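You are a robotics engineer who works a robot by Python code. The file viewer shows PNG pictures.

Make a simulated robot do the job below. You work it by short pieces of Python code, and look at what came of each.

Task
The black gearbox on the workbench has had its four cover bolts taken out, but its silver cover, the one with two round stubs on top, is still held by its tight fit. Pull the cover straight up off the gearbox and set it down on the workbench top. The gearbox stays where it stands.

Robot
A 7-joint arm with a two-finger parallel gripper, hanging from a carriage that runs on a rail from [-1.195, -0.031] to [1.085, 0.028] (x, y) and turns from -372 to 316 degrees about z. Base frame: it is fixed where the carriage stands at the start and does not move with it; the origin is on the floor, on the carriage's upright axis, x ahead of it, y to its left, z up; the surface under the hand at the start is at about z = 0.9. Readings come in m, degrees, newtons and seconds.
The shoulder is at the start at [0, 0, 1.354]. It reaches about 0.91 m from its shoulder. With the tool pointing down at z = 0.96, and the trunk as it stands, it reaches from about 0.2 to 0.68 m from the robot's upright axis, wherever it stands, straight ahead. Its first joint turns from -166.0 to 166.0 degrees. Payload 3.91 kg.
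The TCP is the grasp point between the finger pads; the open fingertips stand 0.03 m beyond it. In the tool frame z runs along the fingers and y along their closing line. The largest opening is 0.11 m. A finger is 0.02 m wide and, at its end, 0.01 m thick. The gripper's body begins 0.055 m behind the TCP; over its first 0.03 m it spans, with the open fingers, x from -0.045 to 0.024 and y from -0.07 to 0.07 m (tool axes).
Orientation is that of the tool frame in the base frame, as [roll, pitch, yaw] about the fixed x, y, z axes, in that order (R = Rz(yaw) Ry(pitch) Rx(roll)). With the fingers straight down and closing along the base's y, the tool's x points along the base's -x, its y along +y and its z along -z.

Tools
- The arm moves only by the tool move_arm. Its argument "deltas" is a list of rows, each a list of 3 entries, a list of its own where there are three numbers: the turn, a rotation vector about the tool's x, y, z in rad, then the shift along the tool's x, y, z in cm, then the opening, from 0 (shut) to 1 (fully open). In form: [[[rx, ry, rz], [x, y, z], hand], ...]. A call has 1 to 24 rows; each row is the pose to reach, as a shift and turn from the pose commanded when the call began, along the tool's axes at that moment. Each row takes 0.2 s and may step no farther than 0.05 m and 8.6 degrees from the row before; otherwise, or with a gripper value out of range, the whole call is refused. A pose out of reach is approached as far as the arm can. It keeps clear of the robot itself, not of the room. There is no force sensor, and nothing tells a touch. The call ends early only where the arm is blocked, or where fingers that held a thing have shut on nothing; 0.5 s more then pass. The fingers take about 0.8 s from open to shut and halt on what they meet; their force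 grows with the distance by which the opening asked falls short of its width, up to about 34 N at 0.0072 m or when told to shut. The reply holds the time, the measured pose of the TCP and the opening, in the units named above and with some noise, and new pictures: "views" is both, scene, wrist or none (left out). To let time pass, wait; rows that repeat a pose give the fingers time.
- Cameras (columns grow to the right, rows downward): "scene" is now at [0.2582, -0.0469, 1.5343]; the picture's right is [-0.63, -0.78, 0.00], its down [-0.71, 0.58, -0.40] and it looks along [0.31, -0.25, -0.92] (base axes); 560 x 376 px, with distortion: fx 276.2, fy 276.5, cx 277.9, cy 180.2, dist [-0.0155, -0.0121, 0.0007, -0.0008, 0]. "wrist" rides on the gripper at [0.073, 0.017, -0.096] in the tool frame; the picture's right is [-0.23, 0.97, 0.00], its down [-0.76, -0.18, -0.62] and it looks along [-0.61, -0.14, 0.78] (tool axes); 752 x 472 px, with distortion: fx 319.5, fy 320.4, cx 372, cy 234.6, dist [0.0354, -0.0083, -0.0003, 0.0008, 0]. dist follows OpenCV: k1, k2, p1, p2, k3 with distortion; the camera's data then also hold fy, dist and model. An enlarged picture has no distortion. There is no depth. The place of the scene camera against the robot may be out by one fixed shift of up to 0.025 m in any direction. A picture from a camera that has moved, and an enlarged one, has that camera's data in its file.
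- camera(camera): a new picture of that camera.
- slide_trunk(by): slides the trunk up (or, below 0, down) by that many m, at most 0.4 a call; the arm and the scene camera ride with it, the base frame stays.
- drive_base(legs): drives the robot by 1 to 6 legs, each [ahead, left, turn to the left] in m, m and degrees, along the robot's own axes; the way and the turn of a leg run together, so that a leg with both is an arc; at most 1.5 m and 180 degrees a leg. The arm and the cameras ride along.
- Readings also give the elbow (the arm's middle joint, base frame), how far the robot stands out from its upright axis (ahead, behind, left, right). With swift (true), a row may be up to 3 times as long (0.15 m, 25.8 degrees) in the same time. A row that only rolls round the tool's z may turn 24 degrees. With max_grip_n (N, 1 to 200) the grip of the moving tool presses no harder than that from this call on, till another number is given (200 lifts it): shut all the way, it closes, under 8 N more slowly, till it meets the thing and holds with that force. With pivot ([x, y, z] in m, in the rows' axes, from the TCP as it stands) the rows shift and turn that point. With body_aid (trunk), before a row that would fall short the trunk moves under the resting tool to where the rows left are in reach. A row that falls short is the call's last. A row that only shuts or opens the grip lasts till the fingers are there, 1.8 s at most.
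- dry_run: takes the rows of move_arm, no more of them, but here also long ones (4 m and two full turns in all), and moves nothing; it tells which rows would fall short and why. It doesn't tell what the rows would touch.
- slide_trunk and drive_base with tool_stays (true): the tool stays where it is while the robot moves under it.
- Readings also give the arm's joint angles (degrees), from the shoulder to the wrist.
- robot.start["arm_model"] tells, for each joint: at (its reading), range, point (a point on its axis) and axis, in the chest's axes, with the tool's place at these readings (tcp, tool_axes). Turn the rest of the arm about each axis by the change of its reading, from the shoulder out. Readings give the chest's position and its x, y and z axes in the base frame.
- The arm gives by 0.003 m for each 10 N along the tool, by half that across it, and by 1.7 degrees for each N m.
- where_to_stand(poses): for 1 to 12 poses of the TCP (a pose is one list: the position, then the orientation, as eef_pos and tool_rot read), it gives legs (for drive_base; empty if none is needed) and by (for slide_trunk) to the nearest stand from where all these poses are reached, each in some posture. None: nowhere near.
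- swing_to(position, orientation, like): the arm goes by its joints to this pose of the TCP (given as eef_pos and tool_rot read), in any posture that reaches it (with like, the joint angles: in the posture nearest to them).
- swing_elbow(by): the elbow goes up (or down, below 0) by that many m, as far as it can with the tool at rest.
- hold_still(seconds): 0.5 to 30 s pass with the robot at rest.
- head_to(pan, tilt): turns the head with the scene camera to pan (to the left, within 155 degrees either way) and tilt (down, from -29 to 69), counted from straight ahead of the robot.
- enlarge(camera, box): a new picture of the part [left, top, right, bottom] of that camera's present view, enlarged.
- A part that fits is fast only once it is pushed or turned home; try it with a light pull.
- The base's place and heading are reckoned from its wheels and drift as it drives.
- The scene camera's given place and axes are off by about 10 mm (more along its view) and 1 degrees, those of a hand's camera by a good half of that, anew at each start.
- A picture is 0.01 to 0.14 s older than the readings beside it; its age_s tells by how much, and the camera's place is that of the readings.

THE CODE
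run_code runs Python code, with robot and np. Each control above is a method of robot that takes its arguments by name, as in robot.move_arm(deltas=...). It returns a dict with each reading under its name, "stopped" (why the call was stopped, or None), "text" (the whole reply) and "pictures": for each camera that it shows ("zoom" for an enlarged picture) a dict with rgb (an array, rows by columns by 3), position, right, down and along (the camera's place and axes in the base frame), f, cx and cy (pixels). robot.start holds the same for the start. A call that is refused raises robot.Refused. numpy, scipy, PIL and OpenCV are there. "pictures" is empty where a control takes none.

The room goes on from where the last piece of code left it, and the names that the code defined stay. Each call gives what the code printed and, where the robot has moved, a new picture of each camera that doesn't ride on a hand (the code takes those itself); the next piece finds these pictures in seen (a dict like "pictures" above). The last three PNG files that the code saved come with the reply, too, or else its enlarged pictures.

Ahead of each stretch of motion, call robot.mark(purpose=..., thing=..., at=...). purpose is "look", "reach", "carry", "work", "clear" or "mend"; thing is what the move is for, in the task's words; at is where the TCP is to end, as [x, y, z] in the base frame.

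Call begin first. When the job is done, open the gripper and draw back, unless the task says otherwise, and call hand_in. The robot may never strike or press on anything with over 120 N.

Request:
begin()

```text
The code runs in /workdir/runs/start0.
time: 0.0
eef_pos: [0.1998, -0.3286, 1.257]
tool_rot: [-180.0, 0.0, -180.0]
opening: 0.1097
joint angles: [3.4, 80.9, 65.8, 123.2, -95.6, -115.2, -125.9]
elbow: [0.3529, -0.0571, 1.3103]
trunk travel left (down, up): [-0.276, 0.304]
robot x, y, heading: [-0.0013, -0.0038, 0.1]
stands out: [0.427, 0.094, 0.094, 0.398]
chest position: [-0.0, -0.0, 1.3541]
chest axes: [[1.0, 0.0, 0.0], [0.0, 1.0, 0.0], [0.0, 0.0, 1.0]]
head pan, tilt: [-38.9, 66.6]
at 0 s; pictures: scene
```

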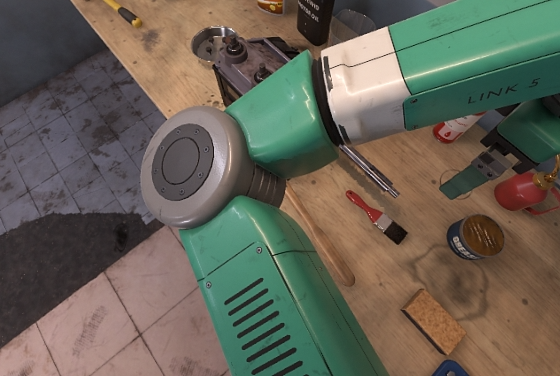

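```python
import json
from PIL import Image
s=robot.start
for k,v in s.items():
    if k not in('pictures',): print(k, v)
for k,p in s['pictures'].items(): print(k,{a:b for a,b in p.items() if a!='rgb'})
w=robot.camera(camera='wrist')
p=w['pictures']['wrist']; print({a:b for a,b in p.items() if a!='rgb'})
Image.fromarray(p['rgb']).save('w0.png')
z=robot.enlarge(camera='scene',box=[170,0,350,120])
p=z['pictures']['zoom']; print({a:b for a,b in p.items() if a!='rgb'})
Image.fromarray(p['rgb']).save('z0.png')
```

```text
stopped None
text time: 0.0
eef_pos: [0.1998, -0.3286, 1.257]
tool_rot: [-180.0, 0.0, -180.0]
opening: 0.1097
joint angles: [3.4, 80.9, 65.8, 123.2, -95.6, -115.2, -125.9]
elbow: [0.3529, -0.0571, 1.3103]
trunk travel left (down, up): [-0.276, 0.304]
robot x, y, heading: [-0.0013, -0.0038, 0.1]
stands out: [0.427, 0.094, 0.094, 0.398]
chest position: [-0.0, -0.0, 1.3541]
chest axes: [[1.0, 0.0, 0.0], [0.0, 1.0, 0.0], [0.0, 0.0, 1.0]]
head pan, tilt: [-38.9, 66.6]
time 0.0
eef_pos [0.1998, -0.3286, 1.257]
tool_rot [-180.0, 0.0, -180.0]
opening 0.1097
joint angles [3.4, 80.9, 65.8, 123.2, -95.6, -115.2, -125.9]
elbow [0.3529, -0.0571, 1.3103]
trunk travel left (down, up) [-0.276, 0.304]
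robot x, y, heading [-0.0013, -0.0038, 0.1]
stands out [0.427, 0.094, 0.094, 0.398]
chest position [-0.0, -0.0, 1.3541]
chest axes [[1.0, 0.0, 0.0], [0.0, 1.0, 0.0], [0.0, 0.0, 1.0]]
head pan, tilt [-38.9, 66.6]
arm_model {'at': [3.41, 80.9, 65.85, 123.16, -95.63, -115.17, -125.86], 'range': [[-164.0, 164.0], [-66.0, 124.0], [-147.0, 147.0], [2.0, 147.0], [-164.0, 164.0], [-115.0, 115.0], [-172.0, 172.0]], 'point': [[0.0, 0.0, 0.1028], [0.0, 0.0, 0.0], [0.1051, -0.0063, -0.0169], [0.3509, -0.0552, -0.0411], [0.3236, -0.1567, 0.0091], [0.1993, -0.3285, 0.1085], [0.1993, -0.3284, 0.0385]], 'axis': [[0.0, 0.0, -1.0], [-0.0596, -0.9982, 0.0], [0.9857, -0.0588, -0.1582], [-0.1685, -0.3998, -0.901], [-0.5306, -0.7335, 0.4247], [-0.8102, 0.5862, 0.0002], [0.0001, 0.0006, -1.0]], 'slides': [False, False, False, False, False, False, False], 'tcp': [0.1993, -0.3284, -0.0965], 'tool_axes': [[-1.0, 0.0003, -0.0001], [0.0003, 1.0, 0.0006], [0.0001, 0.0006, -1.0]]}
scene {'position': array([ 0.2582, -0.0469,  1.5343]), 'right': array([-0.6277, -0.7784,  0.    ]), 'down': array([-0.7141,  0.5759, -0.3979]), 'along': array([ 0.3098, -0.2498, -0.9174]), 'f': 276.2, 'cx': 277.9, 'cy': 180.2, 'fy': 276.5, 'dist': array([-0.0155, -0.0121,  0.0007, -0.0008,  0.    ]), 'model': 'radial', 'age_s': 0.03}
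wrist {'position': array([ 0.1261, -0.3116,  1.3529]), 'right': array([2.283e-01, 9.736e-01, 6.000e-04]), 'down': array([ 0.7611, -0.1789,  0.6235]), 'along': array([ 0.6072, -0.1419, -0.7819]), 'f': 319.5, 'cx': 372.0, 'cy': 234.6, 'fy': 320.4, 'dist': array([ 0.0354, -0.0083, -0.0003,  0.0008,  0.    ]), 'model': 'radial', 'age_s': 0.032}
{'position': array([ 0.1261, -0.3116,  1.3529]), 'right': array([2.283e-01, 9.736e-01, 6.000e-04]), 'down': array([ 0.7611, -0.1789,  0.6235]), 'along': array([ 0.6072, -0.1419, -0.7819]), 'f': 319.5, 'cx': 372.0, 'cy': 234.6, 'fy': 320.4, 'dist': array([ 0.0354, -0.0083, -0.0003,  0.0008,  0.    ]), 'model': 'radial', 'age_s': 0.032}
{'position': array([ 0.2582, -0.0469,  1.5343]), 'right': array([-0.6277, -0.7784,  0.    ]), 'down': array([-0.7141,  0.5759, -0.3979]), 'along': array([ 0.3098, -0.2498, -0.9174]), 'f': 846.9, 'cx': 335.3, 'cy': 559.8, 'age_s': 0.03}
at 0 s; pictures: w0.png, z0.png
```

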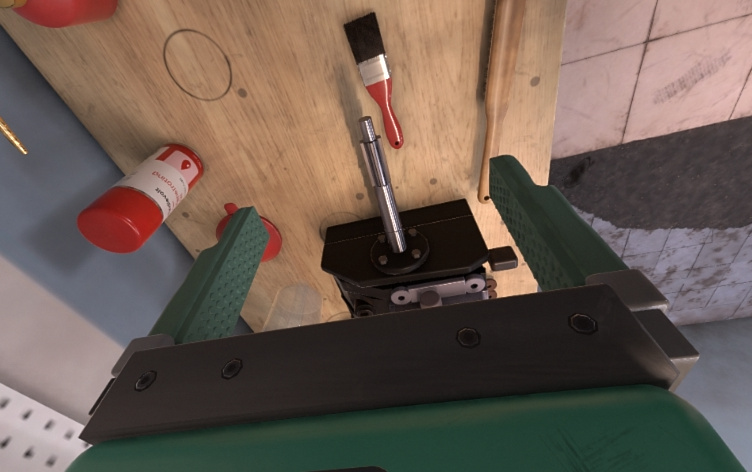

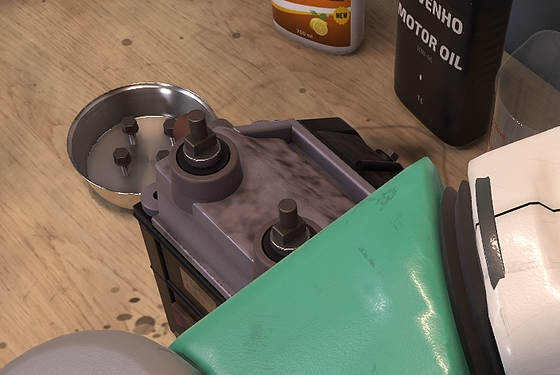

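```python
import cv2
from scipy.spatial.transform import Rotation as Rot
def ray(p,u,v):
    fx=p['f']; fy=p.get('fy',fx)
    if 'dist' in p:
        K=np.array([[fx,0,p['cx']],[0,fy,p['cy']],[0,0,1.]])
        x,y=cv2.undistortPoints(np.array([[[u,v]]],float),K,np.array(p['dist'],float))[0,0]
    else: x=(u-p['cx'])/fx; y=(v-p['cy'])/fy
    d=np.array(p['along'])+x*np.array(p['right'])+y*np.array(p['down'])
    return np.array(p['position']),d/np.linalg.norm(d)
def onz(p,u,v,z):
    o,d=ray(p,u,v); return o+d*(z-o[2])/d[2]
def tri(*obs):
    A=np.zeros((3,3));b=np.zeros(3);R=[]
    for p,u,v in obs:
        o,d=ray(p,u,v);M=np.eye(3)-np.outer(d,d);A+=M;b+=M@o;R.append((o,M))
    X=np.linalg.solve(A,b)
    return X,[round(float(np.linalg.norm(M@(X-o))),4) for o,M in R]
def proj(p,X):
    d=np.array(X)-p['position']; c=np.array([d@p['right'],d@p['down'],d@p['along']])
    fx=p['f']; fy=p.get('fy',fx)
    K=np.array([[fx,0,p['cx']],[0,fy,p['cy']],[0,0,1.]])
    return cv2.projectPoints(c[None],np.zeros(3),np.zeros(3),K,np.array(p.get('dist',np.zeros(5)),float))[0][0,0]
np.set_printoptions(precision=4,suppress=True)
S0=s['pictures']['scene']; W0=w['pictures']['wrist']; Z0=z['pictures']['zoom']
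def zoom(cam,box,name):
    p=robot.enlarge(camera=cam,box=box)['pictures']['zoom']; Image.fromarray(p['rgb']).save(name); print(name,p['rgb'].shape); return p
ZW0=zoom('wrist',[310,180,530,330],'zw0.png')
ZS1=zoom('scene',[205,20,305,100],'zs1.png')
Image.fromarray(S0['rgb']).resize((1120,752),Image.LANCZOS).save('s0.png')
```

```text
zw0.png (472, 752, 3)
zs1.png (375, 560, 3)
at 0 s; pictures: zw0.png, zs1.png, s0.png
```

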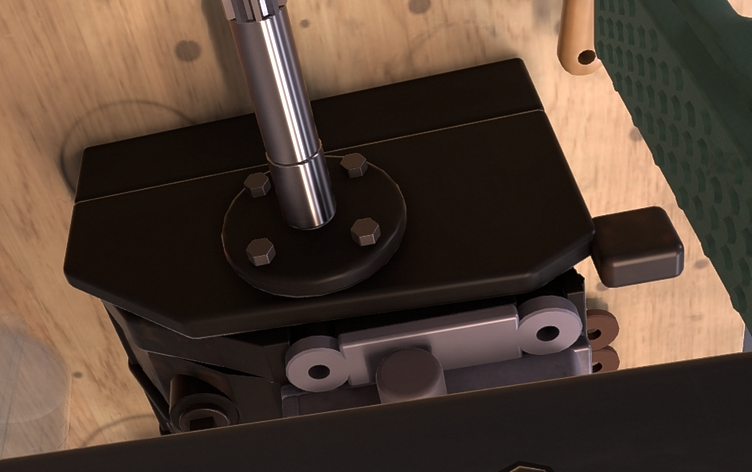

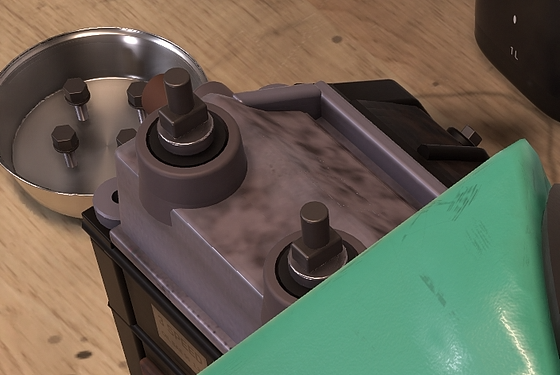

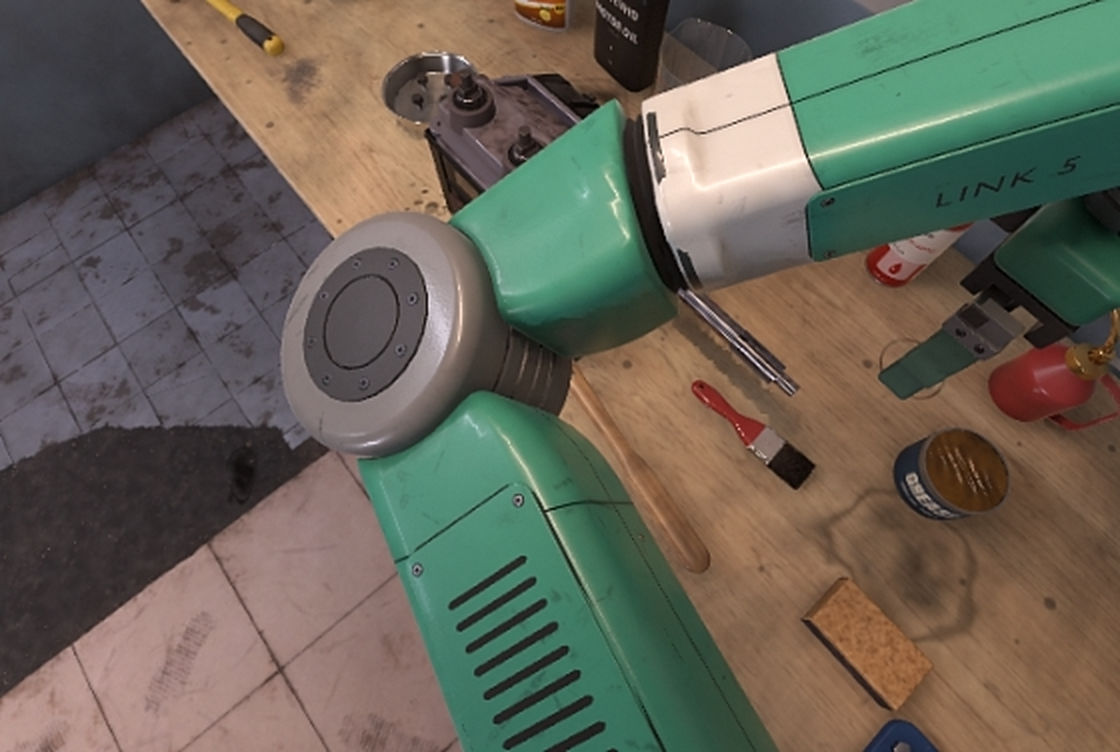

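```python
print('brush hole',tri((S0,699/2,384/2),(W0,398,143)))
print('shaft tip',tri((S0,795/2,390/2),(W0,365,119)))
print('brush corner',tri((S0,797/2,489/2),(W0,374,12)),tri((S0,816/2,466/2),(W0,344,25)))
for zz in (1.0,1.05,1.1,1.15):
    print(zz,'stubs',onz(ZS1,176,76,zz),onz(ZS1,314,211,zz),'ears',onz(ZW0,318,372,zz),onz(ZW0,548,333,zz),'ear far',onz(ZS1,115,197,zz))
for n,uv in dict(edge1=(140,0),edge2=(335,237),dish=(430,100),oil=(625,85),brushend=(805,478),grease=(935,495),sponge=(865,645),hammer_end=(700,568),red=(885,275),oilcan=(1020,400),blue=(900,735),screwdr=(275,45)).items():
    print(n,onz(S0,uv[0]/2,uv[1]/2,0.9))
for n,uv in dict(edge=(567,0),edge2=(545,280),back=(60,90),back2=(185,245),funnel=(250,235),bottle=(180,165),ham=(484,200),ham2=(505,0),gb1=(326,227),gb2=(464,199)).items():
    print(n,onz(W0,*uv,0.9))
```

```text
brush hole (array([ 0.3258, -0.3237,  0.9109]), [0.0122, 0.0122])
shaft tip (array([ 0.2487, -0.3516,  1.008 ]), [0.011, 0.011])
brush corner (array([ 0.1676, -0.3211,  0.9173]), [0.0108, 0.0108]) (array([ 0.1713, -0.3574,  0.9166]), [0.0108, 0.0108])
1.0 stubs [ 0.8528 -0.3666  1.    ] [ 0.7173 -0.3652  1.    ] ears [ 0.5436 -0.3593  1.    ] [ 0.5407 -0.2394  1.    ] ear far [ 0.7957 -0.2846  1.    ]
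1.05 stubs [ 0.7972 -0.3367  1.05  ] [ 0.6743 -0.3354  1.05  ] ears [ 0.4845 -0.3526  1.05  ] [ 0.4819 -0.2496  1.05  ] ear far [ 0.7454 -0.2624  1.05  ]
1.1 stubs [ 0.7415 -0.3068  1.1   ] [ 0.6314 -0.3056  1.1   ] ears [ 0.4253 -0.3458  1.1   ] [ 0.4232 -0.2599  1.1   ] ear far [ 0.6951 -0.2401  1.1   ]
1.15 stubs [ 0.6859 -0.2768  1.15  ] [ 0.5884 -0.2758  1.15  ] ears [ 0.3662 -0.339   1.15  ] [ 0.3645 -0.2701  1.15  ] ear far [ 0.6448 -0.2179  1.15  ]
edge1 [ 1.5036 -0.08    0.9   ]
edge2 [ 0.8107 -0.098   0.9   ]
dish [ 0.9471 -0.3467  0.9   ]
oil [ 0.7781 -0.6094  0.9   ]
brushend [ 0.1775 -0.3506  0.9   ]
grease [ 0.0691 -0.4527  0.9   ]
sponge [ 0.0219 -0.2678  0.9   ]
hammer_end [ 0.1847 -0.1877  0.9   ]
red [ 0.2905 -0.6462  0.9   ]
oilcan [ 0.0703 -0.6338  0.9   ]
blue [-0.0533 -0.2319  0.9   ]
screwdr [ 1.2239 -0.2152  0.9   ]
edge [ 0.1999 -0.1032  0.9   ]
edge2 [ 0.6717 -0.0804  0.9   ]
back [ 0.1501 -0.7359  0.9   ]
back2 [ 0.4229 -0.7348  0.9   ]
funnel [ 0.4283 -0.6086  0.9   ]
bottle [ 0.2785 -0.6488  0.9   ]
ham [ 0.449  -0.1959  0.9   ]
ham2 [ 0.1831 -0.1705  0.9   ]
gb1 [ 0.4423 -0.4695  0.9   ]
gb2 [ 0.4394 -0.228   0.9   ]
at 0 s; pictures: none, as the robot has not moved
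```

```python
def ortho(p,z,x0,x1,y0,y1,res=0.0015,grid=0.1):
    xs=np.arange(x0,x1,res); ys=np.arange(y1,y0,-res)
    X,Y=np.meshgrid(xs,ys); P=np.stack([X,Y,np.full_like(X,z)],-1)-p['position']
    cx=P@p['right'];cy=P@p['down'];cz=P@p['along']
    cz=np.where(cz>0.01,cz,np.nan); x=cx/cz;y=cy/cz
    k1,k2,p1,p2,k3=p.get('dist',np.zeros(5)); r2=x*x+y*y
    bad=~(r2<2.6)
    g=1+k1*r2+k2*r2*r2
    xd=x*g+2*p1*x*y+p2*(r2+2*x*x); yd=y*g+p1*(r2+2*y*y)+2*p2*x*y
    u=xd*p['f']+p['cx']; v=yd*p.get('fy',p['f'])+p['cy']; u[bad]=-9;v[bad]=-9
    im=cv2.remap(p['rgb'],u.astype('f4'),v.astype('f4'),cv2.INTER_CUBIC)
    for gx in np.arange(np.ceil(x0/grid)*grid,x1,grid):
        c=int(round((gx-x0)/res)); ov=im.copy(); cv2.line(ov,(c,0),(c,im.shape[0]),(0,255,255),1); im=cv2.addWeighted(ov,.35,im,.65,0); cv2.putText(im,'%.2f'%gx,(c+2,12),0,0.4,(0,255,255),1)
    for gy in np.arange(np.ceil(y0/grid)*grid,y1,grid):
        r=int(round((y1-gy)/res)); ov=im.copy(); cv2.line(ov,(0,r),(im.shape[1],r),(0,255,255),1); im=cv2.addWeighted(ov,.35,im,.65,0); cv2.putText(im,'%.2f'%gy,(2,r-2),0,0.4,(0,255,255),1)
    return im
Image.fromarray(ortho(S0,0.9,-0.2,1.6,-0.8,0)).save('o_s.png')
Image.fromarray(ortho(W0,0.9,-0.2,1.6,-0.8,0)).save('o_w.png')
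print(robot.where_to_stand(poses=[[0.59,-0.29,1.15,180,0,180],[0.59,-0.29,1.26,180,0,180],[0.27,-0.5,0.97,180,0,180],[0.27,-0.5,1.24,180,0,180]]))
```

```text
{'stopped': None, 'text': 'legs: [[0.1248, 0.0032, 0.0]]\nby: 0.0', 'legs': [[0.1248, 0.0032, 0.0]], 'by': 0.0, 'pictures': {}}
at 0 s; pictures: scene, o_s.png, o_w.png
```

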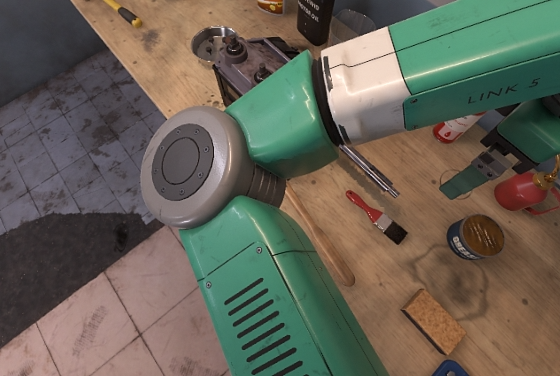

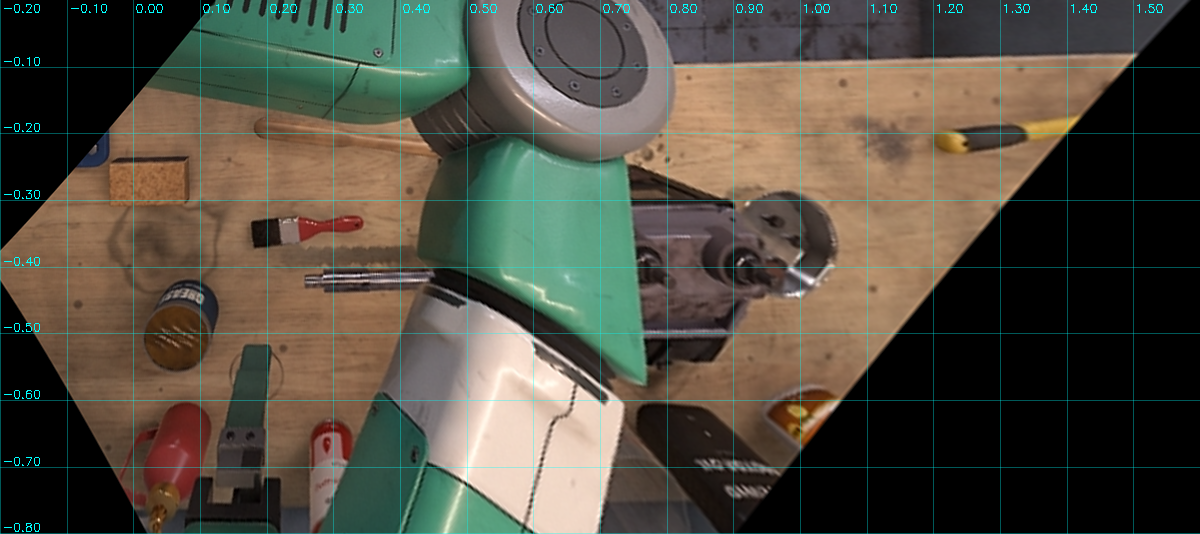

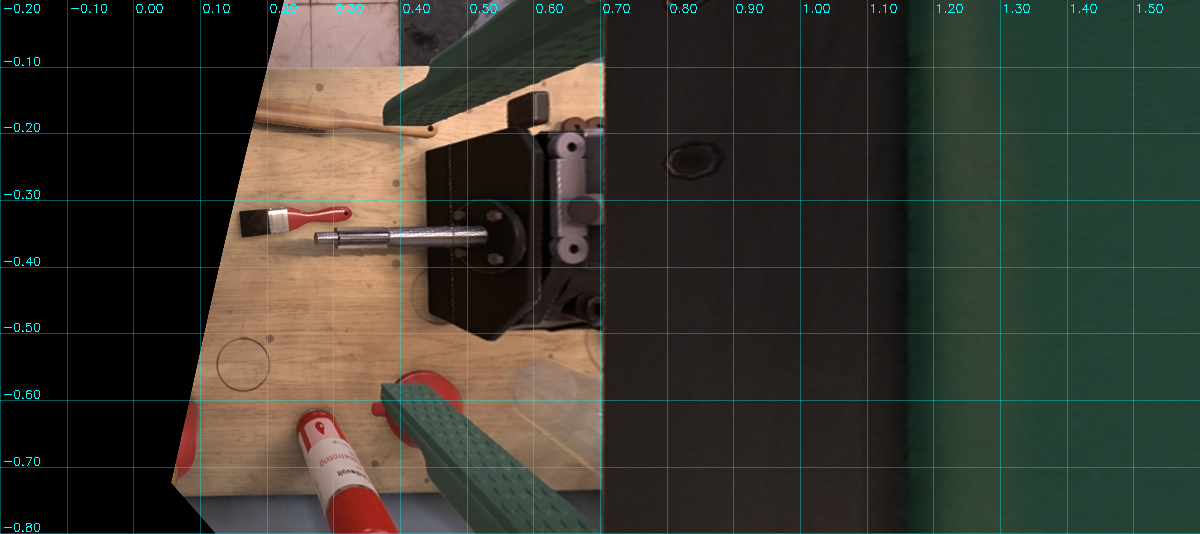

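```python
robot.mark(purpose='reach',thing='silver cover',at=[0.5,-0.32,1.257])
r=robot.drive_base(legs=[[0.30,0.0075,0]])
print(r['text'])
S1=r['pictures']['scene']
W1=robot.camera(camera='wrist')['pictures']['wrist']; Image.fromarray(W1['rgb']).save('w1.png')
print({a:b for a,b in W1.items() if a!='rgb'})
```

```text
time: 2.2
eef_pos: [0.5019, -0.3197, 1.2566]
tool_rot: [180.0, 0.0, -179.9]
opening: 0.1097
joint angles: [3.4, 80.9, 65.8, 123.2, -95.6, -115.2, -125.9]
elbow: [0.6492, -0.0461, 1.3116]
trunk travel left (down, up): [-0.276, 0.304]
robot x, y, heading: [0.3, 0.005, 0.3]
stands out: [0.427, 0.094, 0.094, 0.398]
chest position: [0.3002, 0.0085, 1.3535]
chest axes: [[1.0, 0.0038, 0.0], [-0.0038, 1.0, 0.0], [0.0, 0.0, 1.0]]
head pan, tilt: [-38.9, 66.6]
{'position': array([ 0.4281, -0.3024,  1.3519]), 'right': array([0.2228, 0.9749, 0.0025]), 'down': array([ 0.7624, -0.1758,  0.6228]), 'along': array([ 0.6075, -0.1368, -0.7825]), 'f': 319.5, 'cx': 372.0, 'cy': 234.6, 'fy': 320.4, 'dist': array([ 0.0354, -0.0083, -0.0003,  0.0008,  0.    ]), 'model': 'radial', 'age_s': 0.051}
at 2 s; pictures: scene, w1.png
```

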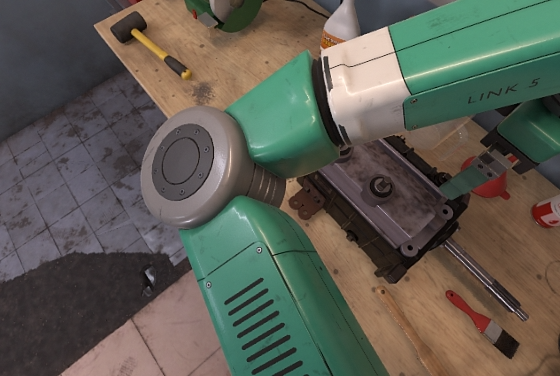

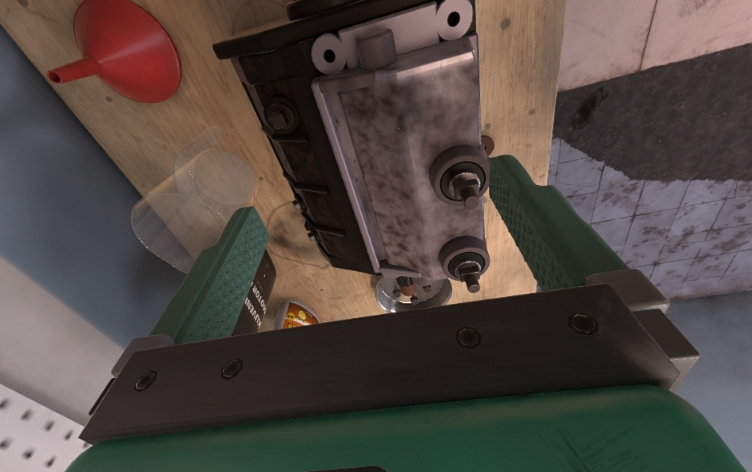

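```python
ZW1=zoom('wrist',[400,135,540,305],'zw1.png')
ZW1b=zoom('wrist',[295,0,505,132],'zw1b.png')
ZS2=zoom('scene',[290,125,480,285],'zs2.png')
Image.fromarray(ZS2['rgb']).resize((ZS2['rgb'].shape[1]*2,ZS2['rgb'].shape[0]*2),Image.LANCZOS).save('zs2.png')
```

```text
zw1.png (472, 752, 3)
zw1b.png (472, 752, 3)
zs2.png (375, 560, 3)
at 2 s; pictures: zw1.png, zw1b.png, zs2.png
```

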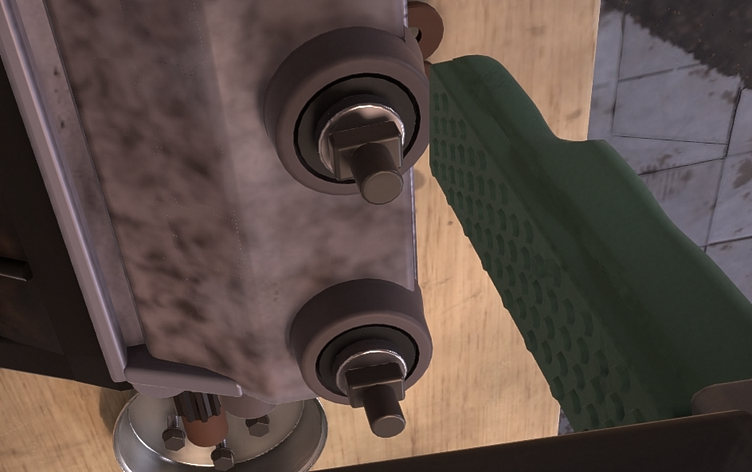

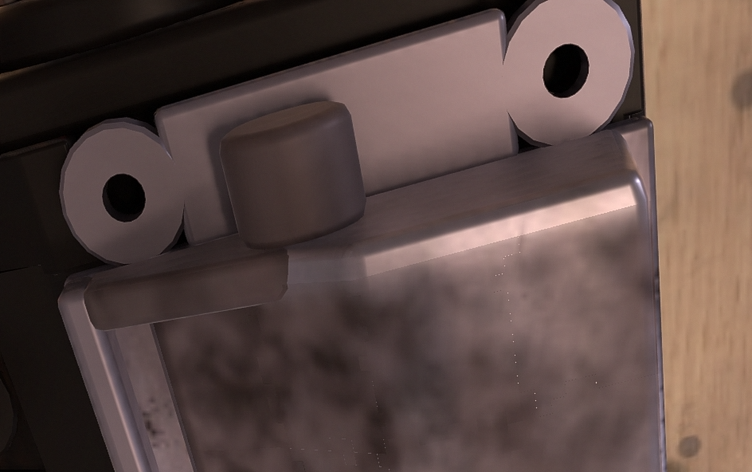

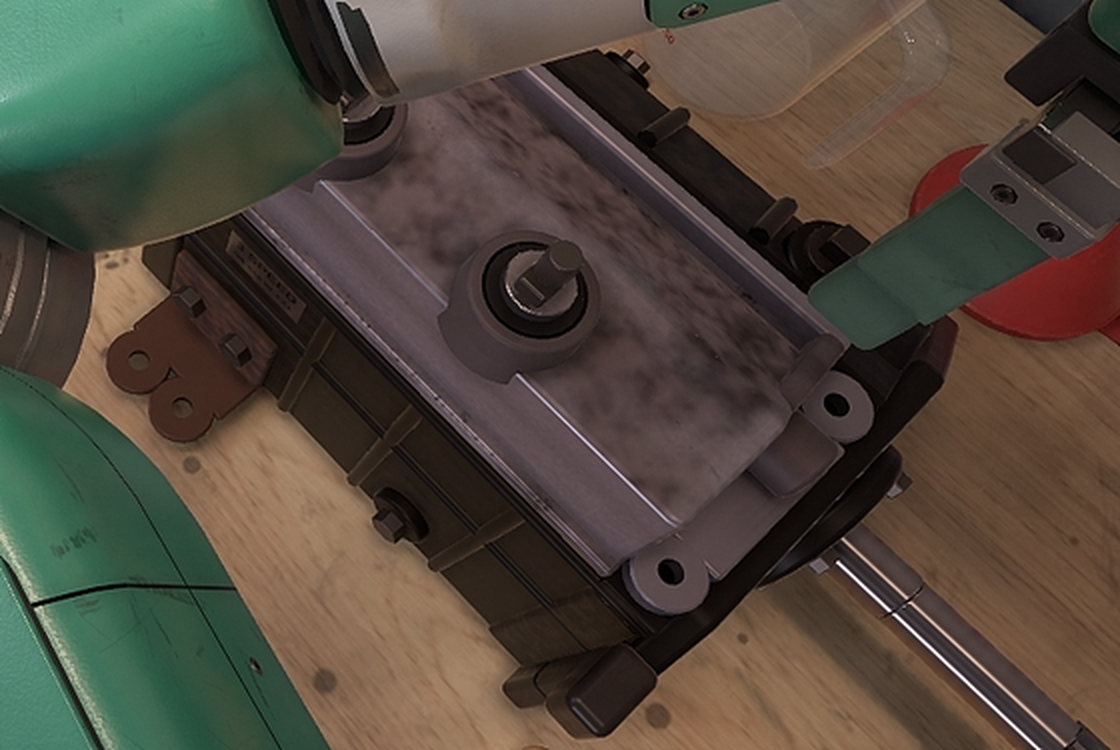

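```python
print('earR w',tri((ZW0,318,372),(ZW1b,124,197)))
print('earL w',tri((ZW0,548,333),(ZW1b,566,71)))
print('stub top scene',tri((ZS1,314,211),(ZS2,566/2,256/2)))
print('stub top s/w',tri((ZW1,381,187),(ZS2,566/2,256/2)))
print('earR s/w',tri((ZS2,837/2,405/2),(ZW1b,124,197)))
print('earL s/w',tri((ZS2,670/2,572/2),(ZW1b,566,71)))
from scipy.optimize import least_squares
# joint adjust: scene offset+rot, wrist offset+rot, points
obs={
 'earR':[('w',ZW0,318,372),('w',ZW1b,124,197),('s',ZS2,418.3,202.3)],
 'earL':[('w',ZW0,548,333),('w',ZW1b,566,71),('s',ZS2,334.8,285.8)],
 'stub1':[('s',ZS1,314,211),('s',ZS2,282.8,127.8),('w',ZW1,381,187)],
 'stub2':[('s',ZS1,176,76),('w',ZW1,388,426)],
 'brushhole':[('s',S0,349.5,192),('w',W0,398,143),('s',S1,449.5,293)],
 'shaft':[('s',S0,397.5,195),('w',W0,365,119),('s',S1,525,318)],
 'bc1':[('s',S0,398.5,244.5),('w',W0,374,12),('s',S1,510,359)],
 'bc2':[('s',S0,408,233),('w',W0,344,25),('s',S1,520,344)],
}
def adj(p,t,rv):
    q=dict(p);R=Rot.from_rotvec(rv).as_matrix()
    q['position']=p['position']+t
    for k in('right','down','along'): q[k]=R@p[k]
    return q
names=list(obs)
X0=np.concatenate([np.zeros(12)]+[tri(*[o[1:] for o in obs[n]])[0] for n in names])
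def res(x):
    r=list(x[0:3]/0.018)+list(x[3:6]/0.012)+list(x[6:9]/0.005)+list(x[9:12]/0.007)
    for i,n in enumerate(names):
        X=x[12+3*i:15+3*i]
        for c,p,u,v in obs[n]:
            q=adj(p,x[0:3],x[3:6]) if c=='s' else adj(p,x[6:9],x[9:12])
            o,d=ray(q,u,v); e=X-o; e=e/np.linalg.norm(e)-d
            r+=list(e/0.004)
    return np.array(r)
sol=least_squares(res,X0); x=sol.x
sd=np.sqrt(np.diag(np.linalg.inv(sol.jac.T@sol.jac)))
print(x[:12].reshape(4,3),sol.cost)
for i,n in enumerate(names): print(n,x[12+3*i:15+3*i],sd[12+3*i:15+3*i])
```

```text
earR w (array([ 0.4685, -0.3482,  1.0631]), [0.0026, 0.0026])
earL w (array([ 0.4666, -0.2503,  1.0634]), [0.002, 0.002])
stub top scene (array([ 0.5856, -0.2732,  1.1527]), [0.0009, 0.0009])
stub top s/w (array([ 0.5785, -0.264 ,  1.1537]), [0.0093, 0.0093])
earR s/w (array([ 0.4768, -0.3499,  1.0705]), [0.0106, 0.0106])
earL s/w (array([ 0.4748, -0.254 ,  1.0721]), [0.0102, 0.0102])
[[-0.0131  0.0115  0.0017]
 [ 0.0066  0.0062  0.0043]
 [ 0.001  -0.0009 -0.0001]
 [-0.002  -0.0001  0.0095]] 3.294499592547163
earR [ 0.4699 -0.3474  1.0631] [0.0052 0.0053 0.0058]
earL [ 0.4674 -0.2495  1.0623] [0.0052 0.0053 0.0057]
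stub1 [ 0.5715 -0.2589  1.151 ] [0.0054 0.0051 0.0057]
stub2 [ 0.6678 -0.259   1.151 ] [0.0078 0.0053 0.0072]
brushhole [ 0.3205 -0.3183  0.9012] [0.0057 0.0059 0.0076]
shaft [ 0.242  -0.3466  1.0029] [0.0054 0.0056 0.0069]
bc1 [ 0.1597 -0.3181  0.901 ] [0.0056 0.0059 0.0088]
bc2 [ 0.1639 -0.3549  0.9036] [0.0056 0.006  0.0092]
at 2 s; pictures: none, as the robot has not moved
```

```python
cal=x[:12].copy()
aS=lambda p:adj(p,cal[0:3],cal[3:6]); aW=lambda p:adj(p,cal[6:9],cal[9:12])
st=x[12+6:15+6].copy()
def onaxis(p,u,v,c):
    o,d=ray(p,u,v); t=((c[:2]-o[:2])@d[:2])/(d[:2]@d[:2]); return o+t*d
def fitcircle(p,pts,c):
    def f(y): return [np.linalg.norm(onz(p,u,v,y[0])[:2]-c[:2]-np.array([-0.29,0.96])*y[2])-y[1] for u,v in pts]
    s=least_squares(f,[1.12,0.02,0]); return s.x,np.abs(s.fun).max()
A=aW(ZW1)
print('stub top',fitcircle(A,[(360,187),(403,186),(381,170),(381,204)],st))
print('seal outer',fitcircle(A,[(294,138),(420,117),(365,73),(338,181),(312,95),(405,87),(408,151)],st))
print('collar',fitcircle(A,[(318,145),(405,132),(365,104)],st))
print('boss top',fitcircle(A,[(277,138),(335,195),(300,183),(370,55),(428,145)],st))
print('boss bottom',fitcircle(A,[(264,115),(360,27),(300,48),(400,38)],st))
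B=aS(ZS2); C=aW(ZW1b); D=aW(W1); E=aS(ZS1)
print('top corner nearL',tri((B,677/2,526/2),(C,636,200)))
print('flange corner nearL',tri((B,606/2,574/2),(C,651,122)))
print('rib corner R near', onz(C,62,292,1.07),onz(C,62,292,1.08))
print('rib corner R far',tri((E,325,84),(A,122,378)))
print('far ear L',onz(E,115,197,1.063), 'far flange',onz(E,112,236,1.06))
im=np.vstack([ortho(D,1.063,0.42,0.76,-0.42,-0.2,0.0005,0.02),ortho(B,1.063,0.42,0.76,-0.42,-0.2,0.0005,0.02)])
im2=np.vstack([ortho(D,1.095,0.42,0.76,-0.42,-0.2,0.0005,0.02),ortho(B,1.095,0.42,0.76,-0.42,-0.2,0.0005,0.02)])
Image.fromarray(np.hstack([im,im2])).save('o.png')
ZW1c=zoom('wrist',[425,140,500,215],'zw1c.png')
ZS3=zoom('scene',[355,165,405,210],'zs3.png')
```

```text
stub top (array([1.1512, 0.0056, 0.    ]), np.float64(0.00012288295222466668))
seal outer (array([1.1203, 0.0181, 0.0001]), np.float64(0.00026118270437585495))
collar (array([ 1.1277,  0.0123, -0.    ]), np.float64(1.0516280589401017e-09))
boss top (array([1.12  , 0.0232, 0.0001]), np.float64(0.00016427491264288732))
boss bottom (array([1.1051, 0.0249, 0.0003]), np.float64(9.040526356055359e-05))
top corner nearL (array([ 0.4842, -0.2443,  1.1032]), [0.0016, 0.0016])
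flange corner nearL (array([ 0.4809, -0.2313,  1.0598]), [0.0, 0.0])
rib corner R near [ 0.4843 -0.3651  1.07  ] [ 0.4823 -0.3629  1.08  ]
rib corner R far (array([ 0.6934, -0.3536,  1.0823]), [0.0008, 0.0008])
far ear L [ 0.7146 -0.2388  1.063 ] far flange [ 0.6975 -0.2249  1.06  ]
zw1c.png (472, 752, 3)
zs3.png (375, 560, 3)
at 2 s; pictures: o.png, zw1c.png, zs3.png
```

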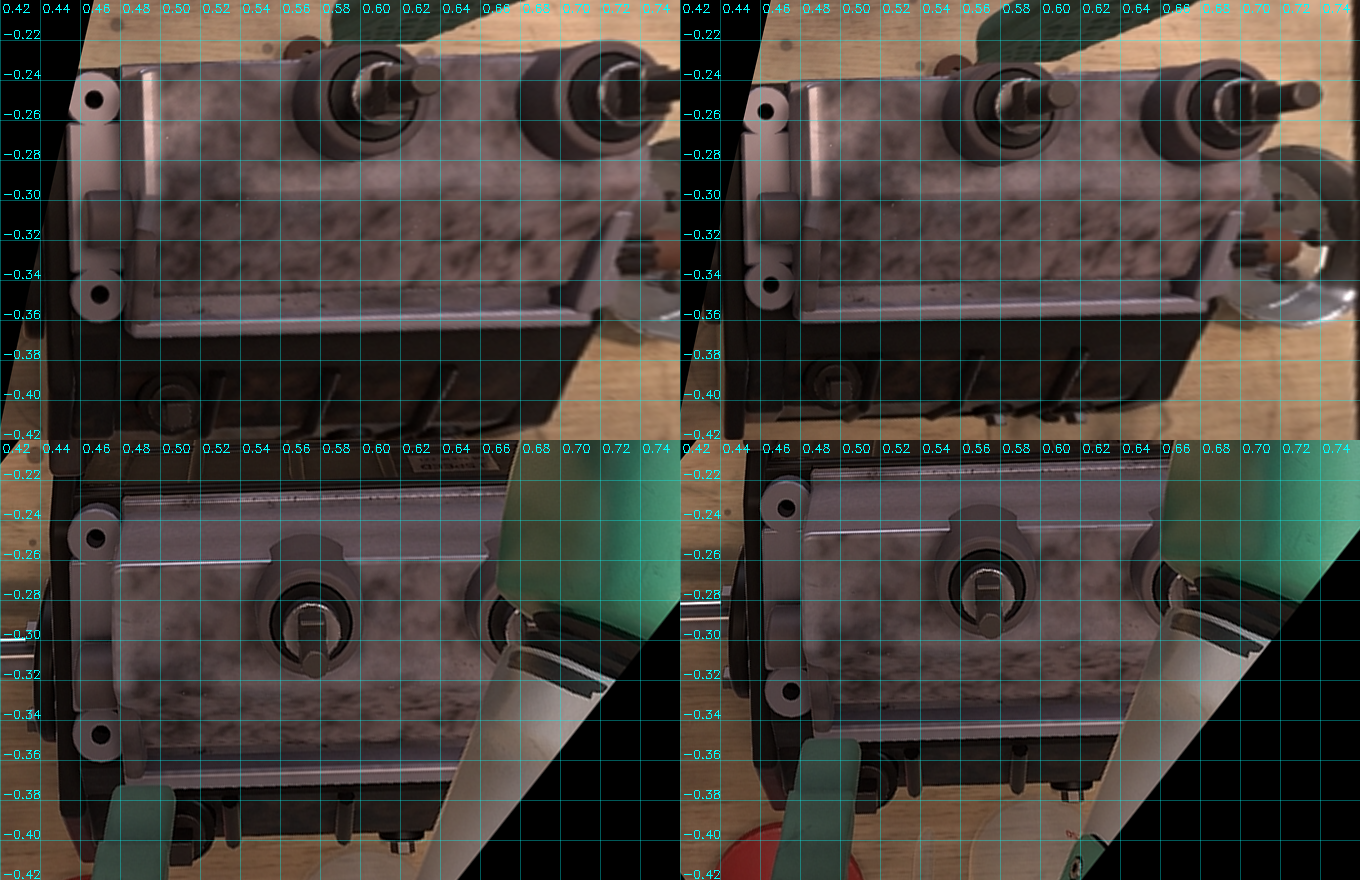

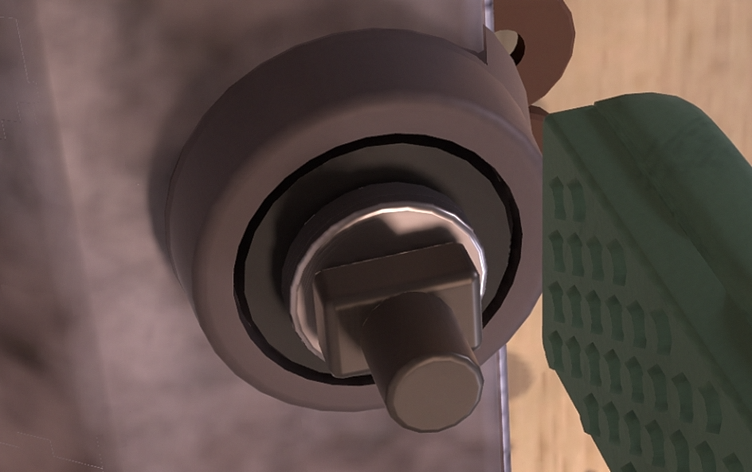

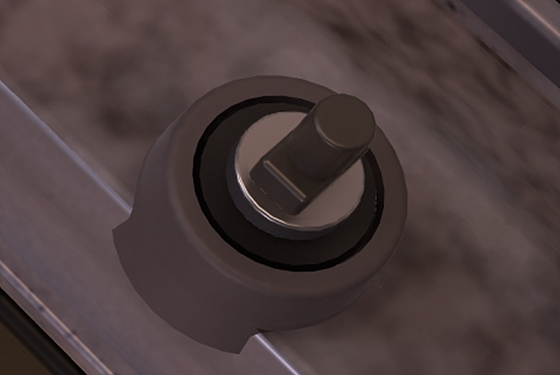

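```python
def RR(rpy): return Rot.from_euler('xyz',rpy,degrees=True)
c=robot.camera(camera='wrist'); print([k for k in c], c['text'])
cmdP=np.array(r['eef_pos']); cmdR=RR(r['tool_rot'])
def rows(poses,P0=None,R0=None):
    P0=cmdP if P0 is None else P0; R0=cmdR if R0 is None else R0
    return [[[float(a) for a in (R0.inv()*R).as_rotvec()],[float(a) for a in R0.inv().apply(np.array(P)-P0)*100],float(h)] for P,R,h in poses]
for yaw in (28,15,0):
    Rg=RR([180,0,180+yaw])
    d=robot.dry_run(deltas=rows([([0.5715,-0.259,1.2],Rg,.75),([0.5715,-0.259,1.137],Rg,.75),([0.5715,-0.259,1.25],Rg,.75),([0.25,-0.43,1.24],Rg,.75),([0.25,-0.43,0.98],Rg,.75)]))
    print(yaw,d)
ZF1=zoom('wrist',[470,140,570,215],'zf1.png'); ZF2=zoom('wrist',[195,190,295,265],'zf2.png')
out=[]
for p in (ZF1,ZF2):
    im=p['rgb'].copy()
    for q,col in ((p,(255,255,0)),(aW(p),(255,0,0))):
        for sy in(-1,1):
            for xx in(-0.01,0.01):
                for yy in (0.05485,0.06485):
                    u,v=proj(q,cmdP+cmdR.apply([xx,sy*yy,0.03])); cv2.circle(im,(int(u),int(v)),4,col,1)
    out.append(im)
Image.fromarray(np.hstack(out[::-1])).save('f.png')
Image.fromarray(np.vstack([ortho(aS(S1),0.9,-0.1,1.6,-0.8,0),ortho(aW(W0),0.9,-0.1,1.6,-0.8,0)])).save('o.png')
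```

```text
['stopped', 'text', 'taken', 'pictures'] taken
28 {'stopped': None, 'text': "would fall short: row 4, 5 (row 4: the arm would meet the robot's body; short by 0.073 m and 0.0 degrees; another posture of the arm reaches the last pose; with body_aid the robot looks for a place from which the rows are in reach)", 'would fall short': "row 4, 5 (row 4: the arm would meet the robot's body; short by 0.073 m and 0.0 degrees; another posture of the arm reaches the last pose; with body_aid the robot looks for a place from which the rows are in reach)", 'pictures': {}}
15 {'stopped': None, 'text': 'every row is in reach', 'every row is in reach': '', 'pictures': {}}
0 {'stopped': None, 'text': 'every row is in reach', 'every row is in reach': '', 'pictures': {}}
zf1.png (472, 752, 3)
zf2.png (472, 752, 3)
at 2 s; pictures: scene, zf2.png, f.png, o.png
```

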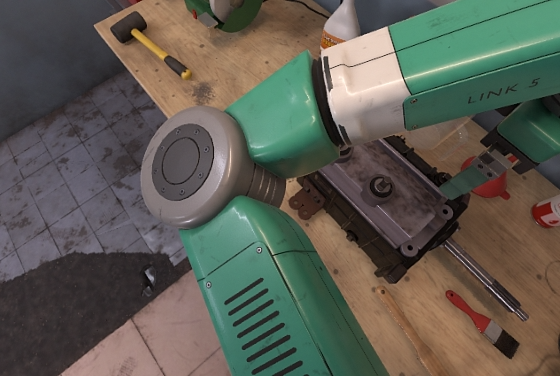

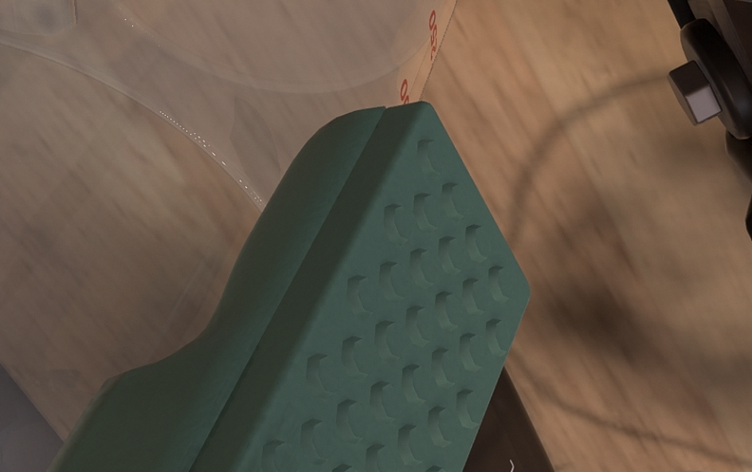

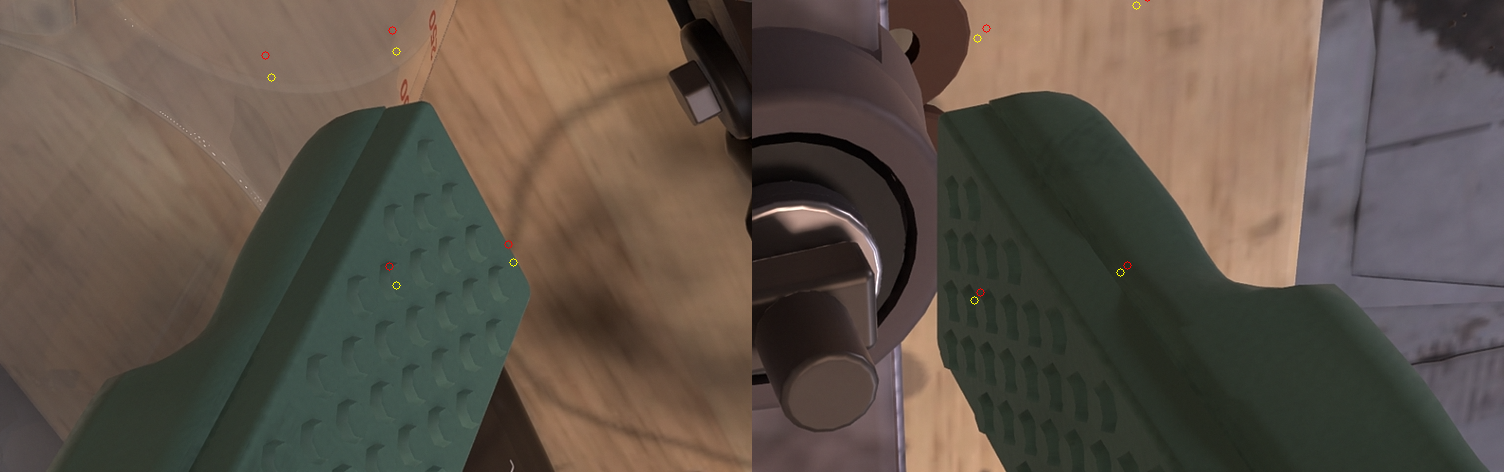

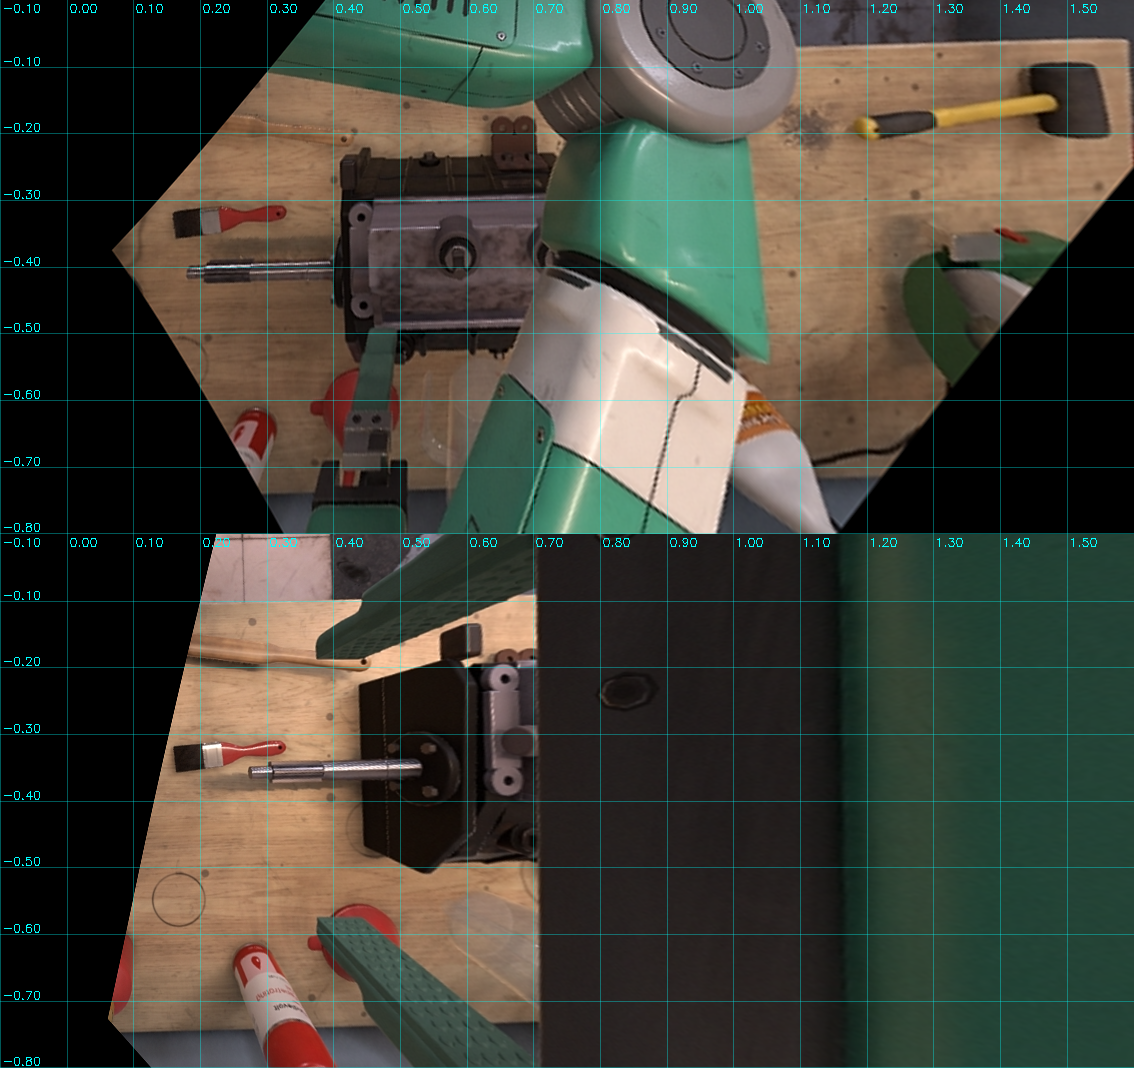

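```python
ZS4=zoom('scene',[430,140,520,205],'zs4.png')
im=ZS4['rgb'].copy()
for sy in(-1,1):
    for xx in(-0.01,0.01):
        for yy in (0.05485,0.06485):
            u,v=proj(aS(ZS4),cmdP+cmdR.apply([xx,sy*yy,0.03])); cv2.circle(im,(int(u),int(v)),3,(255,255,0),1); print(sy,xx,yy,u,v)
Image.fromarray(im).resize((1120,750),Image.LANCZOS).save('zs4.png')
for yaw,yaw2 in ((24,24),(24,20),(20,20),(20,18)):
    Rg=RR([180,0,180+yaw]);Rp=RR([180,0,180+yaw2])
    d=robot.dry_run(deltas=rows([([0.5715,-0.259,1.2],Rg,.75),([0.5715,-0.259,1.137],Rg,.75),([0.5715,-0.259,1.24],Rg,.75),([0.42,-0.37,1.24],Rp,.75),([0.25,-0.43,1.22],Rp,.75),([0.25,-0.43,0.98],Rp,.75)]))
    print(yaw,yaw2,d['text'])
```

```text
zs4.png (375, 560, 3)
-1 -0.01 0.05485 428.58848543914405 -1.547407679898697
-1 -0.01 0.06485 453.87695937602757 -24.834771142081053
-1 0.01 0.05485 506.1116998556254 58.27609383642181
-1 0.01 0.06485 531.3076705760648 34.17958160635939
1 -0.01 0.05485 126.9840009439755 276.1907140348795
1 -0.01 0.06485 97.0754590470599 303.732553353287
1 0.01 0.05485 205.15812773430548 346.097170935047
1 0.01 0.06485 175.2685692409998 374.68246021706847
24 24 would fall short: row 5, 6 (row 5: the arm would meet the robot's body; short by 0.026 m and 0.0 degrees; another posture of the arm reaches the last pose; with body_aid the robot looks for a place from which the rows are in reach)
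24 20 would fall short: row 6 (row 6: the arm would meet the robot's body; short by 0.14 m and 0.0 degrees; another posture of the arm reaches the last pose; with body_aid the robot looks for a place from which the rows are in reach)
20 20 would fall short: row 6 (row 6: the arm would meet the robot's body; short by 0.14 m and 0.0 degrees; another posture of the arm reaches the last pose; with body_aid the robot looks for a place from which the rows are in reach)
20 18 every row is in reach
at 2 s; pictures: scene, zs4.png
```

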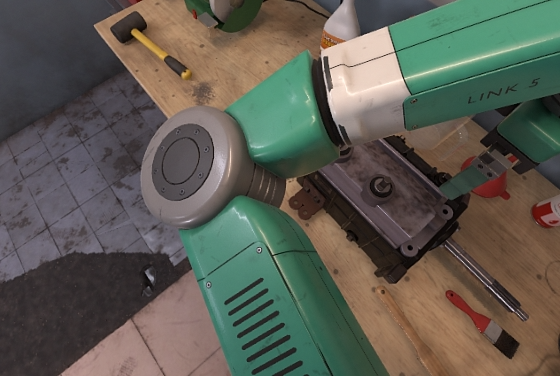

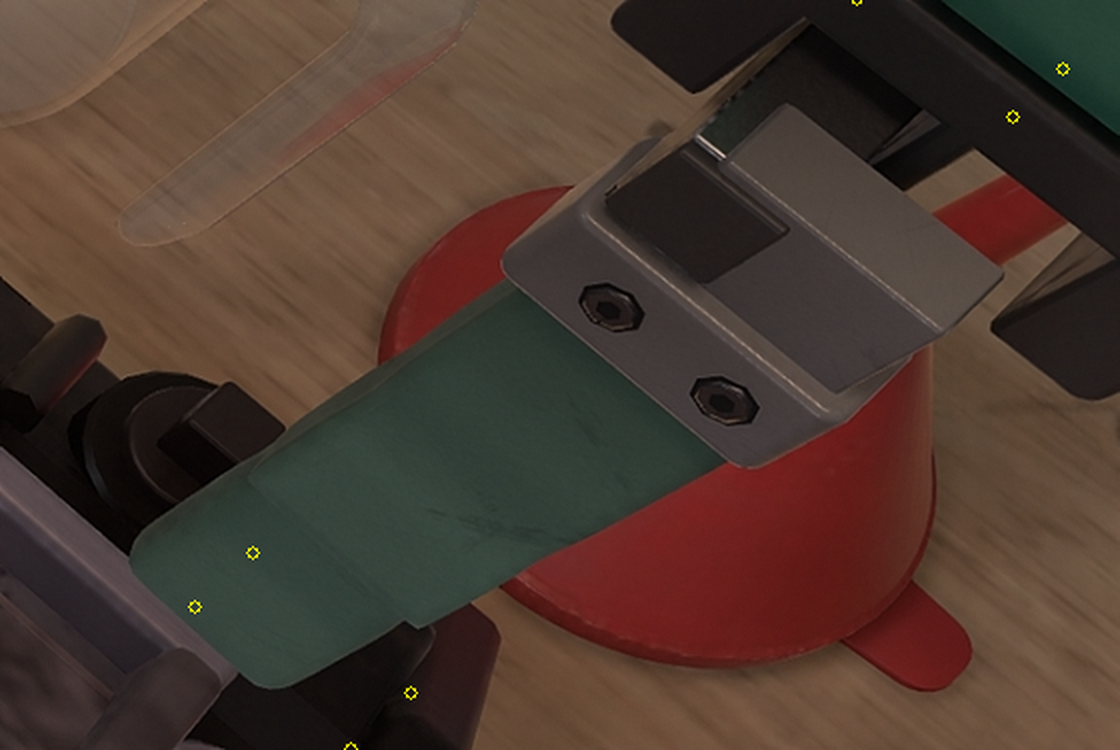

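```python
def adjc(p,t,rv):
    q=dict(p);M=np.stack([p['right'],p['down'],p['along']],1)
    q['position']=p['position']+M@t
    M2=M@Rot.from_rotvec(rv).as_matrix()
    q['right'],q['down'],q['along']=M2.T
    return q
P1=cmdP.copy();R1=cmdR
known=[('w',ZF2,(425+531)/2,(100+292)/2,P1+R1.apply([0,-0.05485,0.03]),0.008),
       ('w',ZF1,187.5,(112+362)/2,P1+R1.apply([0,0.05485,0.03]),0.008),
       ('s',ZS4,(126+263)/4,(564+694)/4,P1+R1.apply([0,0.064,0.029]),0.004)]
def solve():
    global cal,pts
    names=list(obs)
    X0=np.concatenate([np.zeros(15)]+[tri(*[o[1:4] for o in obs[n]])[0] for n in names])
    def cam(x,c,p):
        q=adjc(p,x[0:3],x[3:6]) if c=='s' else adjc(p,x[6:9],x[9:12])
        if p['position'][0]<(0.3 if c=='s' else 0.14) and p['position'][2]>1.35: q['position']=q['position']+x[12:15]
        return q
    def res(x):
        r=list(x[0:3]/0.018)+list(x[3:6]/0.012)+list(x[6:9]/np.array([.004,.004,.007]))+list(x[9:12]/0.007)+list(x[12:15]/np.array([.003,.002,.0007]))
        for i,n in enumerate(names):
            X=x[15+3*i:18+3*i]
            for c,p,u,v in obs[n]:
                o,d=ray(cam(x,c,p),u,v); e=X-o; r+=list((e/np.linalg.norm(e)-d)/0.0035)
        for c,p,u,v,X,sg in known:
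            o,d=ray(cam(x,c,p),u,v); e=X-o; r+=list((e/np.linalg.norm(e)-d)/sg)
        return np.array(r)
    sol=least_squares(res,X0); x=sol.x; cal=x[:15]
    sd=np.sqrt(np.diag(np.linalg.inv(sol.jac.T@sol.jac)))
    print(cal.reshape(5,3),sol.cost); pts={}
    for i,n in enumerate(names): pts[n]=x[15+3*i:18+3*i]; print(n,pts[n],sd[15+3*i:18+3*i])
aS=lambda p:adjc(p,cal[0:3],cal[3:6]); aW=lambda p:adjc(p,cal[6:9],cal[9:12])
solve()
```

```text
[[ 0.0059  0.0178 -0.0138]
 [-0.0107 -0.0059  0.002 ]
 [-0.     -0.0025 -0.0061]
 [ 0.      0.0016 -0.0065]
 [ 0.0012  0.0018  0.    ]] 4.324271606621727
earR [ 0.4626 -0.3452  1.0679] [0.0017 0.0017 0.0038]
earL [ 0.4603 -0.2478  1.0671] [0.0016 0.0016 0.0036]
stub1 [ 0.5634 -0.2579  1.1563] [0.0018 0.0014 0.0027]
stub2 [ 0.659  -0.2583  1.156 ] [0.0054 0.0017 0.0047]
brushhole [ 0.314  -0.3153  0.906 ] [0.0029 0.0028 0.0067]
shaft [ 0.2356 -0.3432  1.0077] [0.0029 0.0025 0.0054]
bc1 [ 0.1538 -0.3145  0.9054] [0.0036 0.003  0.0079]
bc2 [ 0.1578 -0.3513  0.9078] [0.0035 0.0033 0.0084]
at 2 s; pictures: none, as the robot has not moved
```

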